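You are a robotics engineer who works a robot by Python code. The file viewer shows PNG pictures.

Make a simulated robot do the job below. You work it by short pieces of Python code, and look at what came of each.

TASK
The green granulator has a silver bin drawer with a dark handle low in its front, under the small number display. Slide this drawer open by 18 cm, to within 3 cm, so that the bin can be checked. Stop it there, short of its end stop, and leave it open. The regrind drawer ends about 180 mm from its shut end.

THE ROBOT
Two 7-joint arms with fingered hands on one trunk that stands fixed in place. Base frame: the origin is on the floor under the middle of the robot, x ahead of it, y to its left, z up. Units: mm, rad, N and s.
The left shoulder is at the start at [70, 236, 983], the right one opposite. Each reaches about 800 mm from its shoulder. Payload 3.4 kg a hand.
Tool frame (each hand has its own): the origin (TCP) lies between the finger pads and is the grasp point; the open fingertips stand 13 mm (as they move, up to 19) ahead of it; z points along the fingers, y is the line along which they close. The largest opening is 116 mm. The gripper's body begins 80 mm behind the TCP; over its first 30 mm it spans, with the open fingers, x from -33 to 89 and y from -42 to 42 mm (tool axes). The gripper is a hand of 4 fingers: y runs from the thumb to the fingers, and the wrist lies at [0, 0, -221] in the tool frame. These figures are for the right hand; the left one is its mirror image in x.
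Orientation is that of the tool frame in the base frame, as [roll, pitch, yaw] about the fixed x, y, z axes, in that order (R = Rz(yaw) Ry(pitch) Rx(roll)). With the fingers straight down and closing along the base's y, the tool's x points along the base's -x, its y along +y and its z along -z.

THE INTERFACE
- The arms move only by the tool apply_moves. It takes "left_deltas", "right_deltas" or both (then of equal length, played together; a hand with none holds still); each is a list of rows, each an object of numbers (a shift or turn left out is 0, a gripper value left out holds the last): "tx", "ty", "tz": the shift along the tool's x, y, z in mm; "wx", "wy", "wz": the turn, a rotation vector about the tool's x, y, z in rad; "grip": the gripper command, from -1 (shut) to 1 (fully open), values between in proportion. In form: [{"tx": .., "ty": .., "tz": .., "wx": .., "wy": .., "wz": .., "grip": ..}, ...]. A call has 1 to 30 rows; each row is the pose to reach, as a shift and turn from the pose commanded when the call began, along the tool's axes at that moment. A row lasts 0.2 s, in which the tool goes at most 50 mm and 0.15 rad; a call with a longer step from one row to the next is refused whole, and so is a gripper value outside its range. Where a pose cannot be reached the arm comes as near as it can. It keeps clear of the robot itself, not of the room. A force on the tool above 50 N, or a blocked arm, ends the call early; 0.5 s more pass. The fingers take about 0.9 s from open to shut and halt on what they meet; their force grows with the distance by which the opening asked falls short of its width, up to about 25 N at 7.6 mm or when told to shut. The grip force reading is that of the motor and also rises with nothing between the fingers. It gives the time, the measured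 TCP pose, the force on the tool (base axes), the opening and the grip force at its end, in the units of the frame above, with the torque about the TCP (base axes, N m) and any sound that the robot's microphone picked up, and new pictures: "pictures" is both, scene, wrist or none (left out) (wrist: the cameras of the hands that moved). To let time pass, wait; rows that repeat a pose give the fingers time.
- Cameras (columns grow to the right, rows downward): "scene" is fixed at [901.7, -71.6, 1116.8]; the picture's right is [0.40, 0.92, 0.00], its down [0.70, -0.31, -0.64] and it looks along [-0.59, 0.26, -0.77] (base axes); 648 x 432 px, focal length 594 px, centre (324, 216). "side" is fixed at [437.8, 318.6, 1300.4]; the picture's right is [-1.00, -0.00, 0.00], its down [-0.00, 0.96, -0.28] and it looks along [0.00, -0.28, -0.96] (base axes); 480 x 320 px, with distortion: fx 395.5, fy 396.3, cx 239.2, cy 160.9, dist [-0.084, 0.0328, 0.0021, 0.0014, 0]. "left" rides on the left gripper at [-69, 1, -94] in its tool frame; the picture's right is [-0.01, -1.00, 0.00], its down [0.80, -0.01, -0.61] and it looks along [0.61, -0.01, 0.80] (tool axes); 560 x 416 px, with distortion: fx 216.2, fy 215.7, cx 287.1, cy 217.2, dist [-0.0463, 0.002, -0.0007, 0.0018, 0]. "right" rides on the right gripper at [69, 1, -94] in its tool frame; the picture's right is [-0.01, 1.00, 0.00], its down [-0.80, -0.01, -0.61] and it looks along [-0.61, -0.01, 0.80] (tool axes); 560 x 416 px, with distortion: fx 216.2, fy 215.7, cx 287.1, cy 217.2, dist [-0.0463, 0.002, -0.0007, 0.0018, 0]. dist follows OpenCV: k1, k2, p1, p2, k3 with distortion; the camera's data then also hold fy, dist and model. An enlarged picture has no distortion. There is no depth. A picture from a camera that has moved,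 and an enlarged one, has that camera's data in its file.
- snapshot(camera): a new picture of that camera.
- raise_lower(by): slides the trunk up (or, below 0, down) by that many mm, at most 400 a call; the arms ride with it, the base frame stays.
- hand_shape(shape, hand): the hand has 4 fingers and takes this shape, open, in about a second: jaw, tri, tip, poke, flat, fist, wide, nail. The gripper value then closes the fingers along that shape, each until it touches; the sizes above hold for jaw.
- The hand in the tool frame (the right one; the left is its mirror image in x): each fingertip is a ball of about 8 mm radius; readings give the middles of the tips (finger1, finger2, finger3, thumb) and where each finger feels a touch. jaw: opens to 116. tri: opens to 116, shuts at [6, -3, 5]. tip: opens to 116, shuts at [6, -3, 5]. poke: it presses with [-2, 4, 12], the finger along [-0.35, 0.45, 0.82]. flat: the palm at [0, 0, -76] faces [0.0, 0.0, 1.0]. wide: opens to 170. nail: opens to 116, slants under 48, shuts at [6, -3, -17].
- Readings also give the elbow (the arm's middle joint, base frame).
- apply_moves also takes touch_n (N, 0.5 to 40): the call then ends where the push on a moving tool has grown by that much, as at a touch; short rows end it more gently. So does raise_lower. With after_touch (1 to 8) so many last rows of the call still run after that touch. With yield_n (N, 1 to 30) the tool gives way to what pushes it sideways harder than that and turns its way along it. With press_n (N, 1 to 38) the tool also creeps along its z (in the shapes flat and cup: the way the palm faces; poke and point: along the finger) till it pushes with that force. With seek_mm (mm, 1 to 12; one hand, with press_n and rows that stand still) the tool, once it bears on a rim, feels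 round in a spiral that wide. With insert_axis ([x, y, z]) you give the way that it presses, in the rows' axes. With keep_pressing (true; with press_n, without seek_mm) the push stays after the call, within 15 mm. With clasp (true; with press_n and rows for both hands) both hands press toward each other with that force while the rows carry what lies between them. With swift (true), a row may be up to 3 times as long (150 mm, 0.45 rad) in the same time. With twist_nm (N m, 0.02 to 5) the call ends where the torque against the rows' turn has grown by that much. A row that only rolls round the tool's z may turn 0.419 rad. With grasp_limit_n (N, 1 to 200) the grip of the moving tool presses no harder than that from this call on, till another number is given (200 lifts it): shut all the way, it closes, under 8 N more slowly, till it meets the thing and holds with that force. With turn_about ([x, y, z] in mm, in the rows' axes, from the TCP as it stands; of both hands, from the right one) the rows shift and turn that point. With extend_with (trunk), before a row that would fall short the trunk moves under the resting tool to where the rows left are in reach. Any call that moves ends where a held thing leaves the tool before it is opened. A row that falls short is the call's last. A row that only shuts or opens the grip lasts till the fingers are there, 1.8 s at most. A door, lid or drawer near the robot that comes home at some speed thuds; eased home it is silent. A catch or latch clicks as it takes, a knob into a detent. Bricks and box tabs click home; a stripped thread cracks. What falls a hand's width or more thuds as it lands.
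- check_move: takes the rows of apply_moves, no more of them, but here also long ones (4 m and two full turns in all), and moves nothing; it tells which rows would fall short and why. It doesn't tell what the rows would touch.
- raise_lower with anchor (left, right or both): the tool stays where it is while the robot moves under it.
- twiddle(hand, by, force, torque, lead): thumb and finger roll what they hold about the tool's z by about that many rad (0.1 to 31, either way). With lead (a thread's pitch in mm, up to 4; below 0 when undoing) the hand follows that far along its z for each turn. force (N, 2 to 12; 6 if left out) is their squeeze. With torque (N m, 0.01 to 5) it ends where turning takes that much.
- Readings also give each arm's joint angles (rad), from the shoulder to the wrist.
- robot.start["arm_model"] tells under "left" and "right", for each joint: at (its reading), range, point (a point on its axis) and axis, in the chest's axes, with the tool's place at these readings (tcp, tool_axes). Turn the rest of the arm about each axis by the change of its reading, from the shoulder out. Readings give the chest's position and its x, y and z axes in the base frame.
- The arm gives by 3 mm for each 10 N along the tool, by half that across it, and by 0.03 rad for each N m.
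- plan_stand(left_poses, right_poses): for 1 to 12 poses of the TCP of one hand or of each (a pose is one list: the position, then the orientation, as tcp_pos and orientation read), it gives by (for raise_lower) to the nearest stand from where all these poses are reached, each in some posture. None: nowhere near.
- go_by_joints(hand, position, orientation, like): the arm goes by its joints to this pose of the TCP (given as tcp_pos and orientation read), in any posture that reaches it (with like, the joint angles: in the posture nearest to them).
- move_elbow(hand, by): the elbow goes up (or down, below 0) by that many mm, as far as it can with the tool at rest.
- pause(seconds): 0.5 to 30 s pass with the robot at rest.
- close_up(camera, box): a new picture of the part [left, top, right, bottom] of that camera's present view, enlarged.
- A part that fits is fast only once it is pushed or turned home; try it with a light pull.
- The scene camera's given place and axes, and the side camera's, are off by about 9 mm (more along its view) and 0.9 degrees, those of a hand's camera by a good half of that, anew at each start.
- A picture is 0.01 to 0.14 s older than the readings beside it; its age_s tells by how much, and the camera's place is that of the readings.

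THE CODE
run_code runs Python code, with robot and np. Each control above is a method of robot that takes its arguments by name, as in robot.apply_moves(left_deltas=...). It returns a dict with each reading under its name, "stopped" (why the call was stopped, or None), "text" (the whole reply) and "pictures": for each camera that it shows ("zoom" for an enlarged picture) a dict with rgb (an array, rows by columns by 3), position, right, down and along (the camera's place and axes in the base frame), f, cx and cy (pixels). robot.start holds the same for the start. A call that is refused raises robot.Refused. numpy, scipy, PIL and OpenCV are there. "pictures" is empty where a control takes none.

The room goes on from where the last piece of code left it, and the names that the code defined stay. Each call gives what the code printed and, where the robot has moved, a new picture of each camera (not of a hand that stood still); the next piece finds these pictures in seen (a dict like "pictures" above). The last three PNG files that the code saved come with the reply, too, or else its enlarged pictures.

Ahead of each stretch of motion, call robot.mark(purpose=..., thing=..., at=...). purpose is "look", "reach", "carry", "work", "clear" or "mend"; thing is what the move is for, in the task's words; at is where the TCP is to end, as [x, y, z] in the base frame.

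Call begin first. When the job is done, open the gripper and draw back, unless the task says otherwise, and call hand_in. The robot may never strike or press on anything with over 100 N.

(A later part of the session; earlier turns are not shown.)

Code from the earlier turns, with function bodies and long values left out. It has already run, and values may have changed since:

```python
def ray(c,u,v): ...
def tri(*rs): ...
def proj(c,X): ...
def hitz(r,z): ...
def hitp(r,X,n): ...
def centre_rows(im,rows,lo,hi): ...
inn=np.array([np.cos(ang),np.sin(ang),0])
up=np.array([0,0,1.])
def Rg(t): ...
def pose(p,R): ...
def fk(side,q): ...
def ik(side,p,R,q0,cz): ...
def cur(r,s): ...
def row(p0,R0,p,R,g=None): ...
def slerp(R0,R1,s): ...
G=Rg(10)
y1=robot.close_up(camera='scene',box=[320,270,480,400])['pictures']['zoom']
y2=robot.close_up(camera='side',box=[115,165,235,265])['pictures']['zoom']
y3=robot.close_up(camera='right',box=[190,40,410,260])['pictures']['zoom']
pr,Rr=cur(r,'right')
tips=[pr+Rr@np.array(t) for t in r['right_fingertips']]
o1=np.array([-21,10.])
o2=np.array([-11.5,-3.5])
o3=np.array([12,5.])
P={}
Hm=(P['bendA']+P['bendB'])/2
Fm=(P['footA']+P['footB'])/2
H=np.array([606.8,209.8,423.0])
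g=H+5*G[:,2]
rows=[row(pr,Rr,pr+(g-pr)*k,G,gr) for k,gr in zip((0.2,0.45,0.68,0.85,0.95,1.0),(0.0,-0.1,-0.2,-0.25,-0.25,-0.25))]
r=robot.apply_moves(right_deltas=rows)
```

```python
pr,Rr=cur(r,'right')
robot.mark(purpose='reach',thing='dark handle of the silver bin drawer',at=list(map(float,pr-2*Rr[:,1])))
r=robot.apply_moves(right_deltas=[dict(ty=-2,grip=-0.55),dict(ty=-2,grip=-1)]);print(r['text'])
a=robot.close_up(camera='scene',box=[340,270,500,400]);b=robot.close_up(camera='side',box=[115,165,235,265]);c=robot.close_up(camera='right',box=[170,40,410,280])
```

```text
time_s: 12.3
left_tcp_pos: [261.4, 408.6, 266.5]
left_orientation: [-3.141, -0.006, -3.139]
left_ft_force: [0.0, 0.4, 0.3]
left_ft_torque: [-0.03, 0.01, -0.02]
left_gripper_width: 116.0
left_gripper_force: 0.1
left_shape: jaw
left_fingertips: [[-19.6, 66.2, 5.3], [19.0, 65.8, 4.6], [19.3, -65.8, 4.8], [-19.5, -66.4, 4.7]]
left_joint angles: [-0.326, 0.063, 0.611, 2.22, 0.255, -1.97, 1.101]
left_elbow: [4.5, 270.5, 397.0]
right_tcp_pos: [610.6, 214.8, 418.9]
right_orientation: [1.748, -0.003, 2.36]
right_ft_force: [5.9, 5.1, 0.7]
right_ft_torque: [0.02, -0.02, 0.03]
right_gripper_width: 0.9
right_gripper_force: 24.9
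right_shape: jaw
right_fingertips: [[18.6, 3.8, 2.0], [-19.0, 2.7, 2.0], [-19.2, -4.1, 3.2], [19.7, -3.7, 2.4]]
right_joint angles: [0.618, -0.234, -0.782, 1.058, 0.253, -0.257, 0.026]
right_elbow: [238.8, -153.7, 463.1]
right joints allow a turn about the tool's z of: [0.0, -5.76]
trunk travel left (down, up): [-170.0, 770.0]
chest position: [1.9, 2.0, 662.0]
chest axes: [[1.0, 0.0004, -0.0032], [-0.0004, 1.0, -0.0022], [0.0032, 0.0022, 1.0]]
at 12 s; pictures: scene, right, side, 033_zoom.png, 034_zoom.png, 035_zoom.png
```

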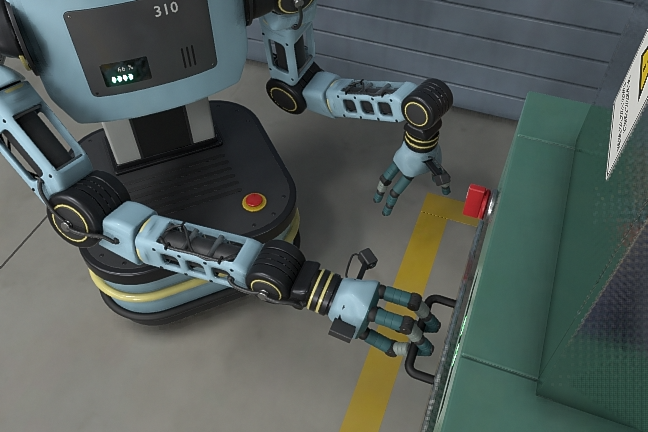

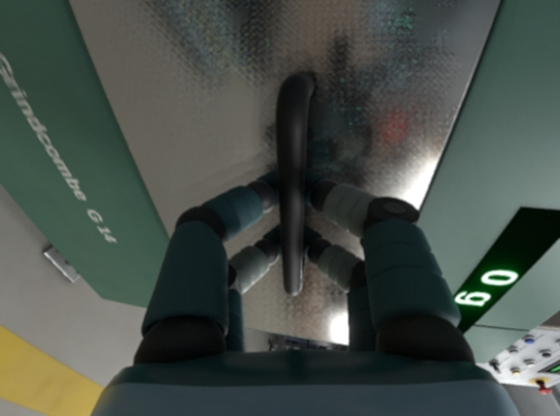

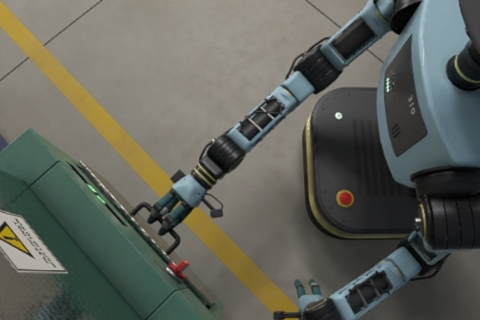

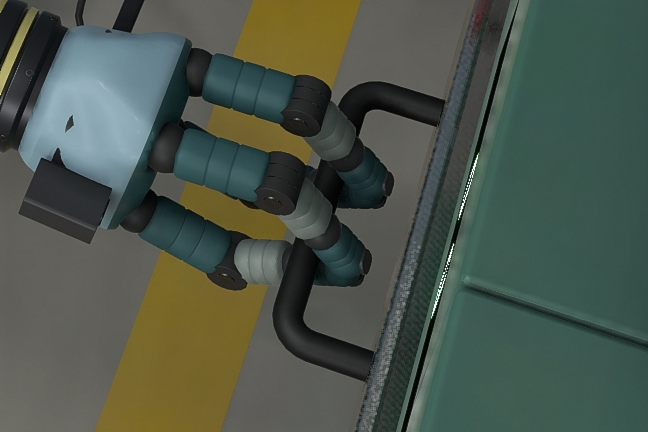

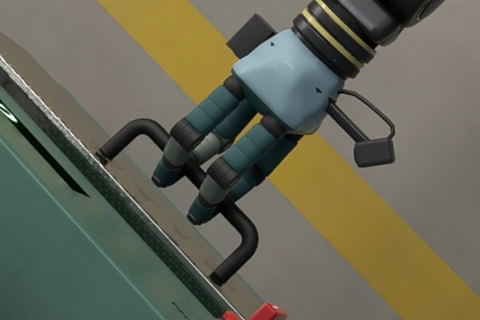

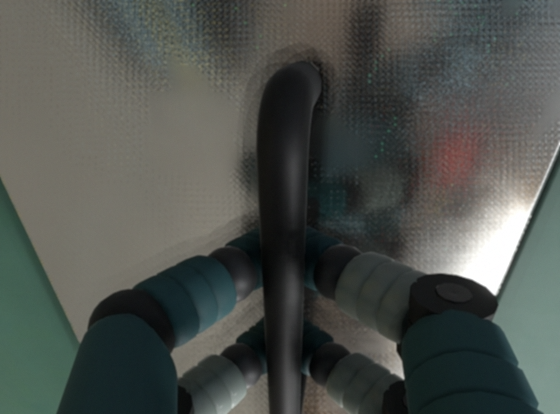

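```python
print('moved so far',(P['footB']-hitz(ray(a['pictures']['zoom'],*(np.array([372,366])-o1)),P['footB'][2]))@inn,(P['footA']-hitz(ray(b['pictures']['zoom'],*(np.array([216,279])-o2)),P['footA'][2]))@inn)
pr,Rr=cur(r,'right');pg=pr.copy()
N=14;u=np.arange(1,N+1)/N;s=0.2*u+0.8*(3*u**2-2*u**3)
D=174
rows=[row(pr,Rr,pr-inn*D*k,Rr) for k in s]
c=robot.check_move(right_deltas=rows);print(c['text'])
if 'every row is in reach' in c['text']:
    robot.mark(purpose='work',thing='silver bin drawer',at=list(map(float,pr-inn*D)))
    r=robot.apply_moves(right_deltas=rows,yield_n=10);print(r['text'])
    p2,_=cur(r,'right');print('hand travel',(pg-p2)@inn,p2-pg)
    a=robot.close_up(camera='scene',box=[230,190,480,400]);b=robot.close_up(camera='side',box=[60,100,280,300])
```

```text
moved so far 6.87879342095457 3.3495875921100757
every row is in reach
right fingertips at the last pose, as now bent (base frame): [[475.0, 104.0, 423.0], [502.0, 78.0, 423.0], [502.0, 78.0, 416.0], [475.0, 104.0, 416.0]]
time_s: 15.7
left_tcp_pos: [261.2, 408.2, 266.9]
left_orientation: [-3.141, -0.004, -3.141]
left_ft_force: [-0.3, -0.4, 0.0]
left_ft_torque: [0.01, 0.02, -0.04]
left_gripper_width: 116.0
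left_gripper_force: 0.0
left_shape: jaw
left_fingertips: [[-19.6, 66.2, 5.3], [19.0, 65.8, 4.6], [19.3, -65.8, 4.8], [-19.5, -66.4, 4.7]]
left_joint angles: [-0.326, 0.065, 0.611, 2.217, 0.257, -1.97, 1.101]
left_elbow: [4.5, 270.5, 397.0]
right_tcp_pos: [488.6, 91.2, 419.0]
right_orientation: [1.744, 0.0, 2.359]
right_ft_force: [3.4, 4.3, 0.1]
right_ft_torque: [0.04, -0.07, 0.02]
right_gripper_width: 0.9
right_gripper_force: 25.4
right_shape: jaw
right_fingertips: [[18.9, 2.2, 1.8], [-19.5, 2.5, 2.4], [-19.2, -4.1, 3.2], [19.7, -3.7, 2.4]]
right_joint angles: [0.117, 0.215, -0.742, 1.936, 0.202, -0.468, 0.045]
right_elbow: [123.3, -276.1, 397.9]
right joints allow a turn about the tool's z of: [1.222, -5.585]
trunk travel left (down, up): [-170.0, 770.0]
chest position: [0.1, 0.2, 663.0]
chest axes: [[1.0, -0.0001, -0.0018], [0.0001, 1.0, -0.0011], [0.0018, 0.0011, 1.0]]
hand travel 173.66831665147257 [-122.  -123.6    0.1]
at 16 s; pictures: scene, right, side, 039_zoom.png, 040_zoom.png
```

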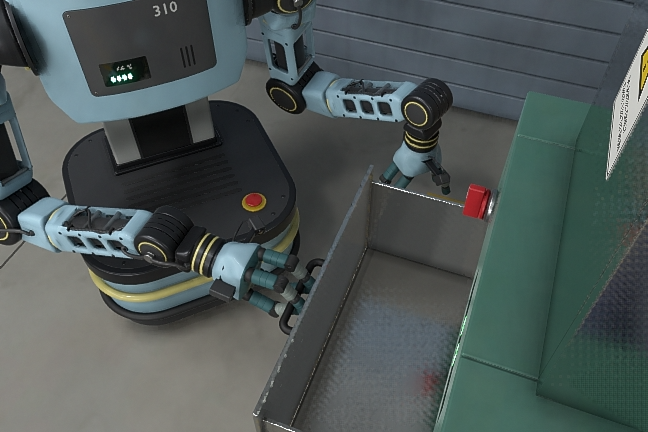

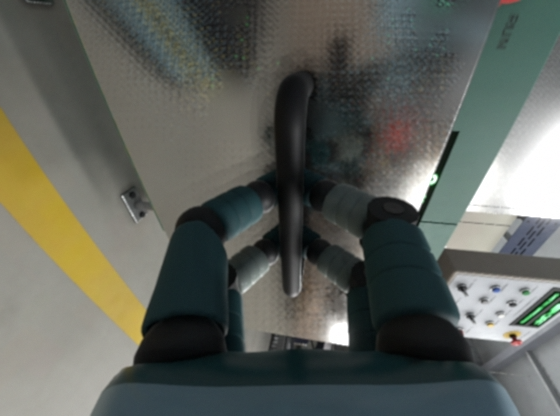

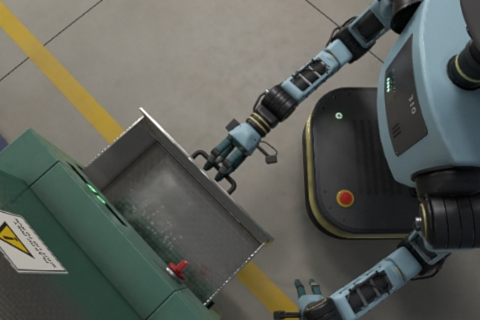

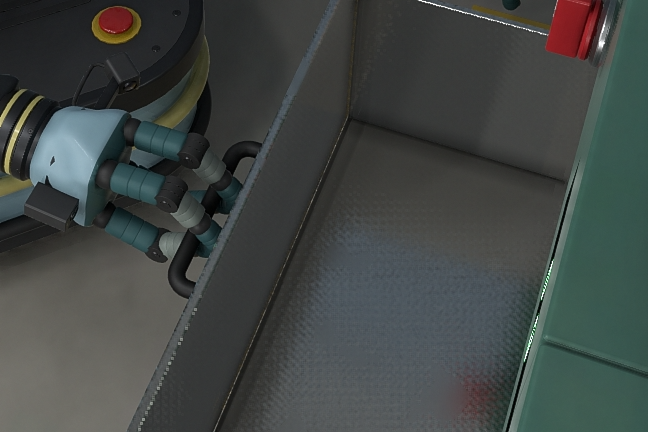

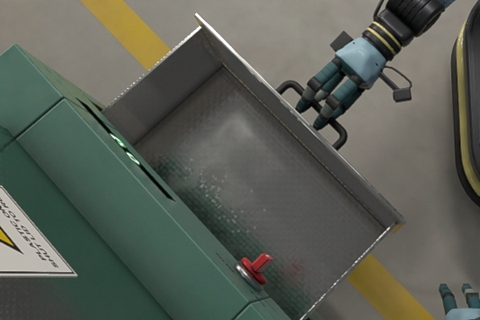

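```python
pr,Rr=cur(r,'right')
rows=[dict(grip=-0.25)]
for d,gr in zip((6,20,40,60,76,85),(-0.25,-0.25,0.0,0.4,0.8,1.0)):
    rows.append(row(pr,Rr,pr-inn*d+up*d*0.1,Rr,gr))
c=robot.check_move(right_deltas=rows);print(c['text'])
if 'every row is in reach' in c['text']:
    robot.mark(purpose='clear',thing='dark handle of the silver bin drawer',at=list(map(float,pr-inn*85+up*8.5)))
    r=robot.apply_moves(right_deltas=rows);print(r['text'])
    e1=robot.close_up(camera='scene',box=[230,235,390,365])['pictures']['zoom']
    e2=robot.close_up(camera='side',box=[160,120,280,220])['pictures']['zoom']
    e3=robot.close_up(camera='scene',box=[420,150,560,250])['pictures']['zoom']
```

```text
every row is in reach
right fingertips at the last pose, as now bent (base frame): [[415.0, 44.0, 429.0], [442.0, 17.0, 429.0], [442.0, 17.0, 423.0], [415.0, 44.0, 423.0]]
time_s: 19.9
left_tcp_pos: [261.0, 409.2, 267.1]
left_orientation: [3.141, -0.004, -3.141]
left_ft_force: [0.0, -0.5, 0.1]
left_ft_torque: [-0.01, 0.01, -0.01]
left_gripper_width: 116.0
left_gripper_force: 0.0
left_shape: jaw
left_fingertips: [[-19.6, 66.2, 5.3], [19.0, 65.8, 4.6], [19.3, -65.8, 4.8], [-19.5, -66.4, 4.7]]
left_joint angles: [-0.325, 0.065, 0.609, 2.217, 0.255, -1.97, 1.101]
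left_elbow: [4.5, 270.5, 397.0]
right_tcp_pos: [426.8, 29.4, 427.3]
right_orientation: [1.744, -0.002, 2.359]
right_ft_force: [0.6, 0.7, 0.4]
right_ft_torque: [0.02, -0.02, -0.01]
right_gripper_width: 115.7
right_gripper_force: 0.0
right_shape: jaw
right_fingertips: [[18.1, 66.2, 5.1], [-18.6, 66.6, 4.9], [-19.6, -66.0, 5.1], [19.0, -65.3, 5.0]]
right_joint angles: [-0.115, 0.454, -0.66, 2.244, 0.215, -0.454, 0.073]
right_elbow: [63.6, -340.3, 404.9]
right joints allow a turn about the tool's z of: [1.92, -5.411]
trunk travel left (down, up): [-169.0, 771.0]
chest position: [0.9, 0.6, 662.0]
chest axes: [[1.0, 0.0, -0.0009], [0.0, 1.0, -0.0005], [0.0009, 0.0005, 1.0]]
at 20 s; pictures: scene, right, side, 044_zoom.png, 045_zoom.png, 046_zoom.png
```

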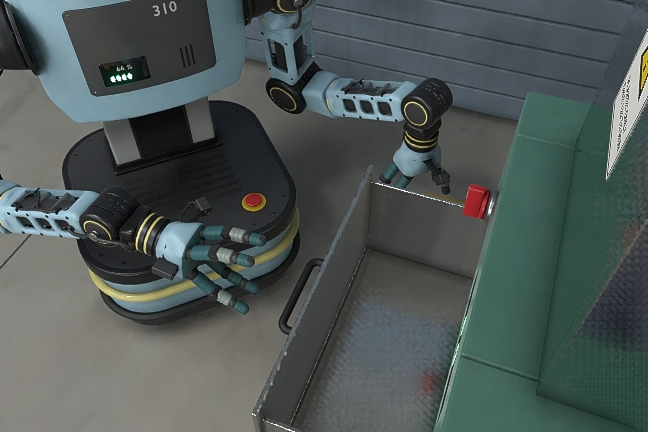

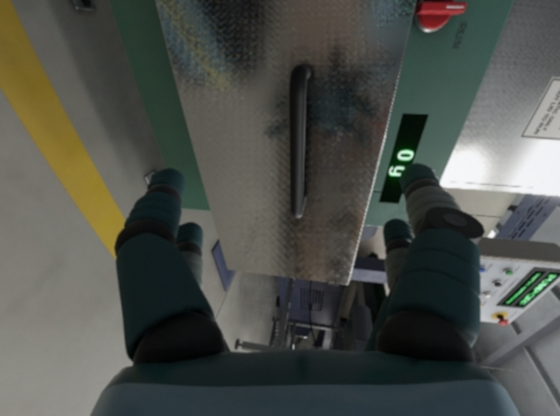

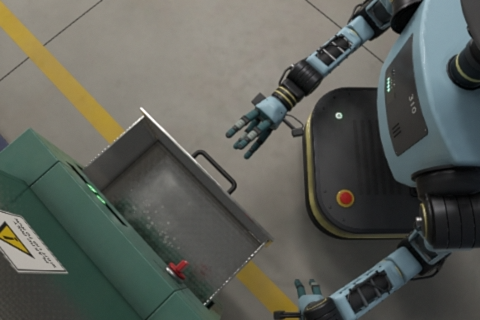

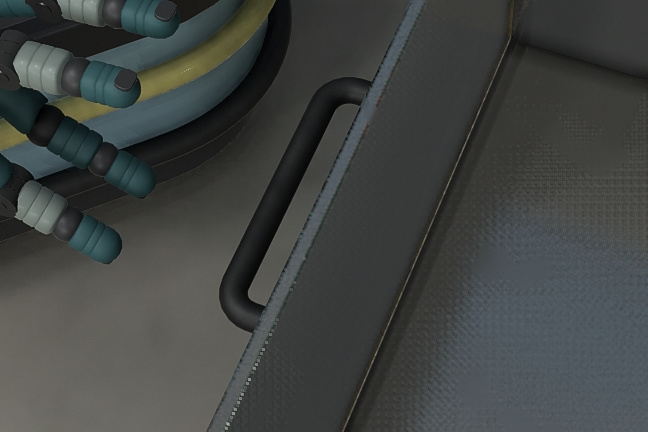

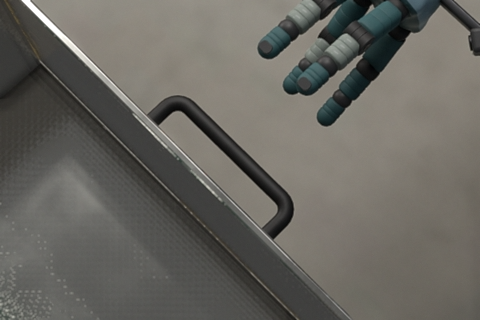

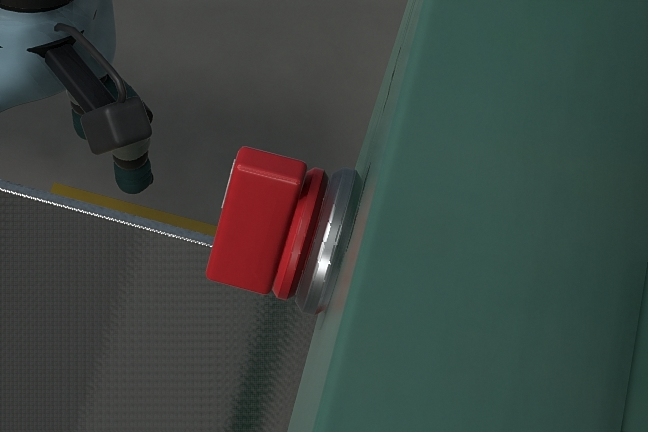

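```python
for nm,a,b in [('bendA',(334,84),(290,206)),('bendB',(228,302),(177,98))]:
    X,e=tri(ray(e1,*(a-o1)),ray(e2,*(b-o2)));print(nm,X,e,'opened by',round(float((P[nm]-X)@inn),1))
```

```text
bendA [438.6  124.2  422.28] [0.7, 0.7] opened by 178.8
bendB [520.57  43.31 422.81] [0.0, 0.0] opened by 179.5
at 20 s; pictures: none, as the robot has not moved
```

Request:
hand_in()

```text
Handed in.
```

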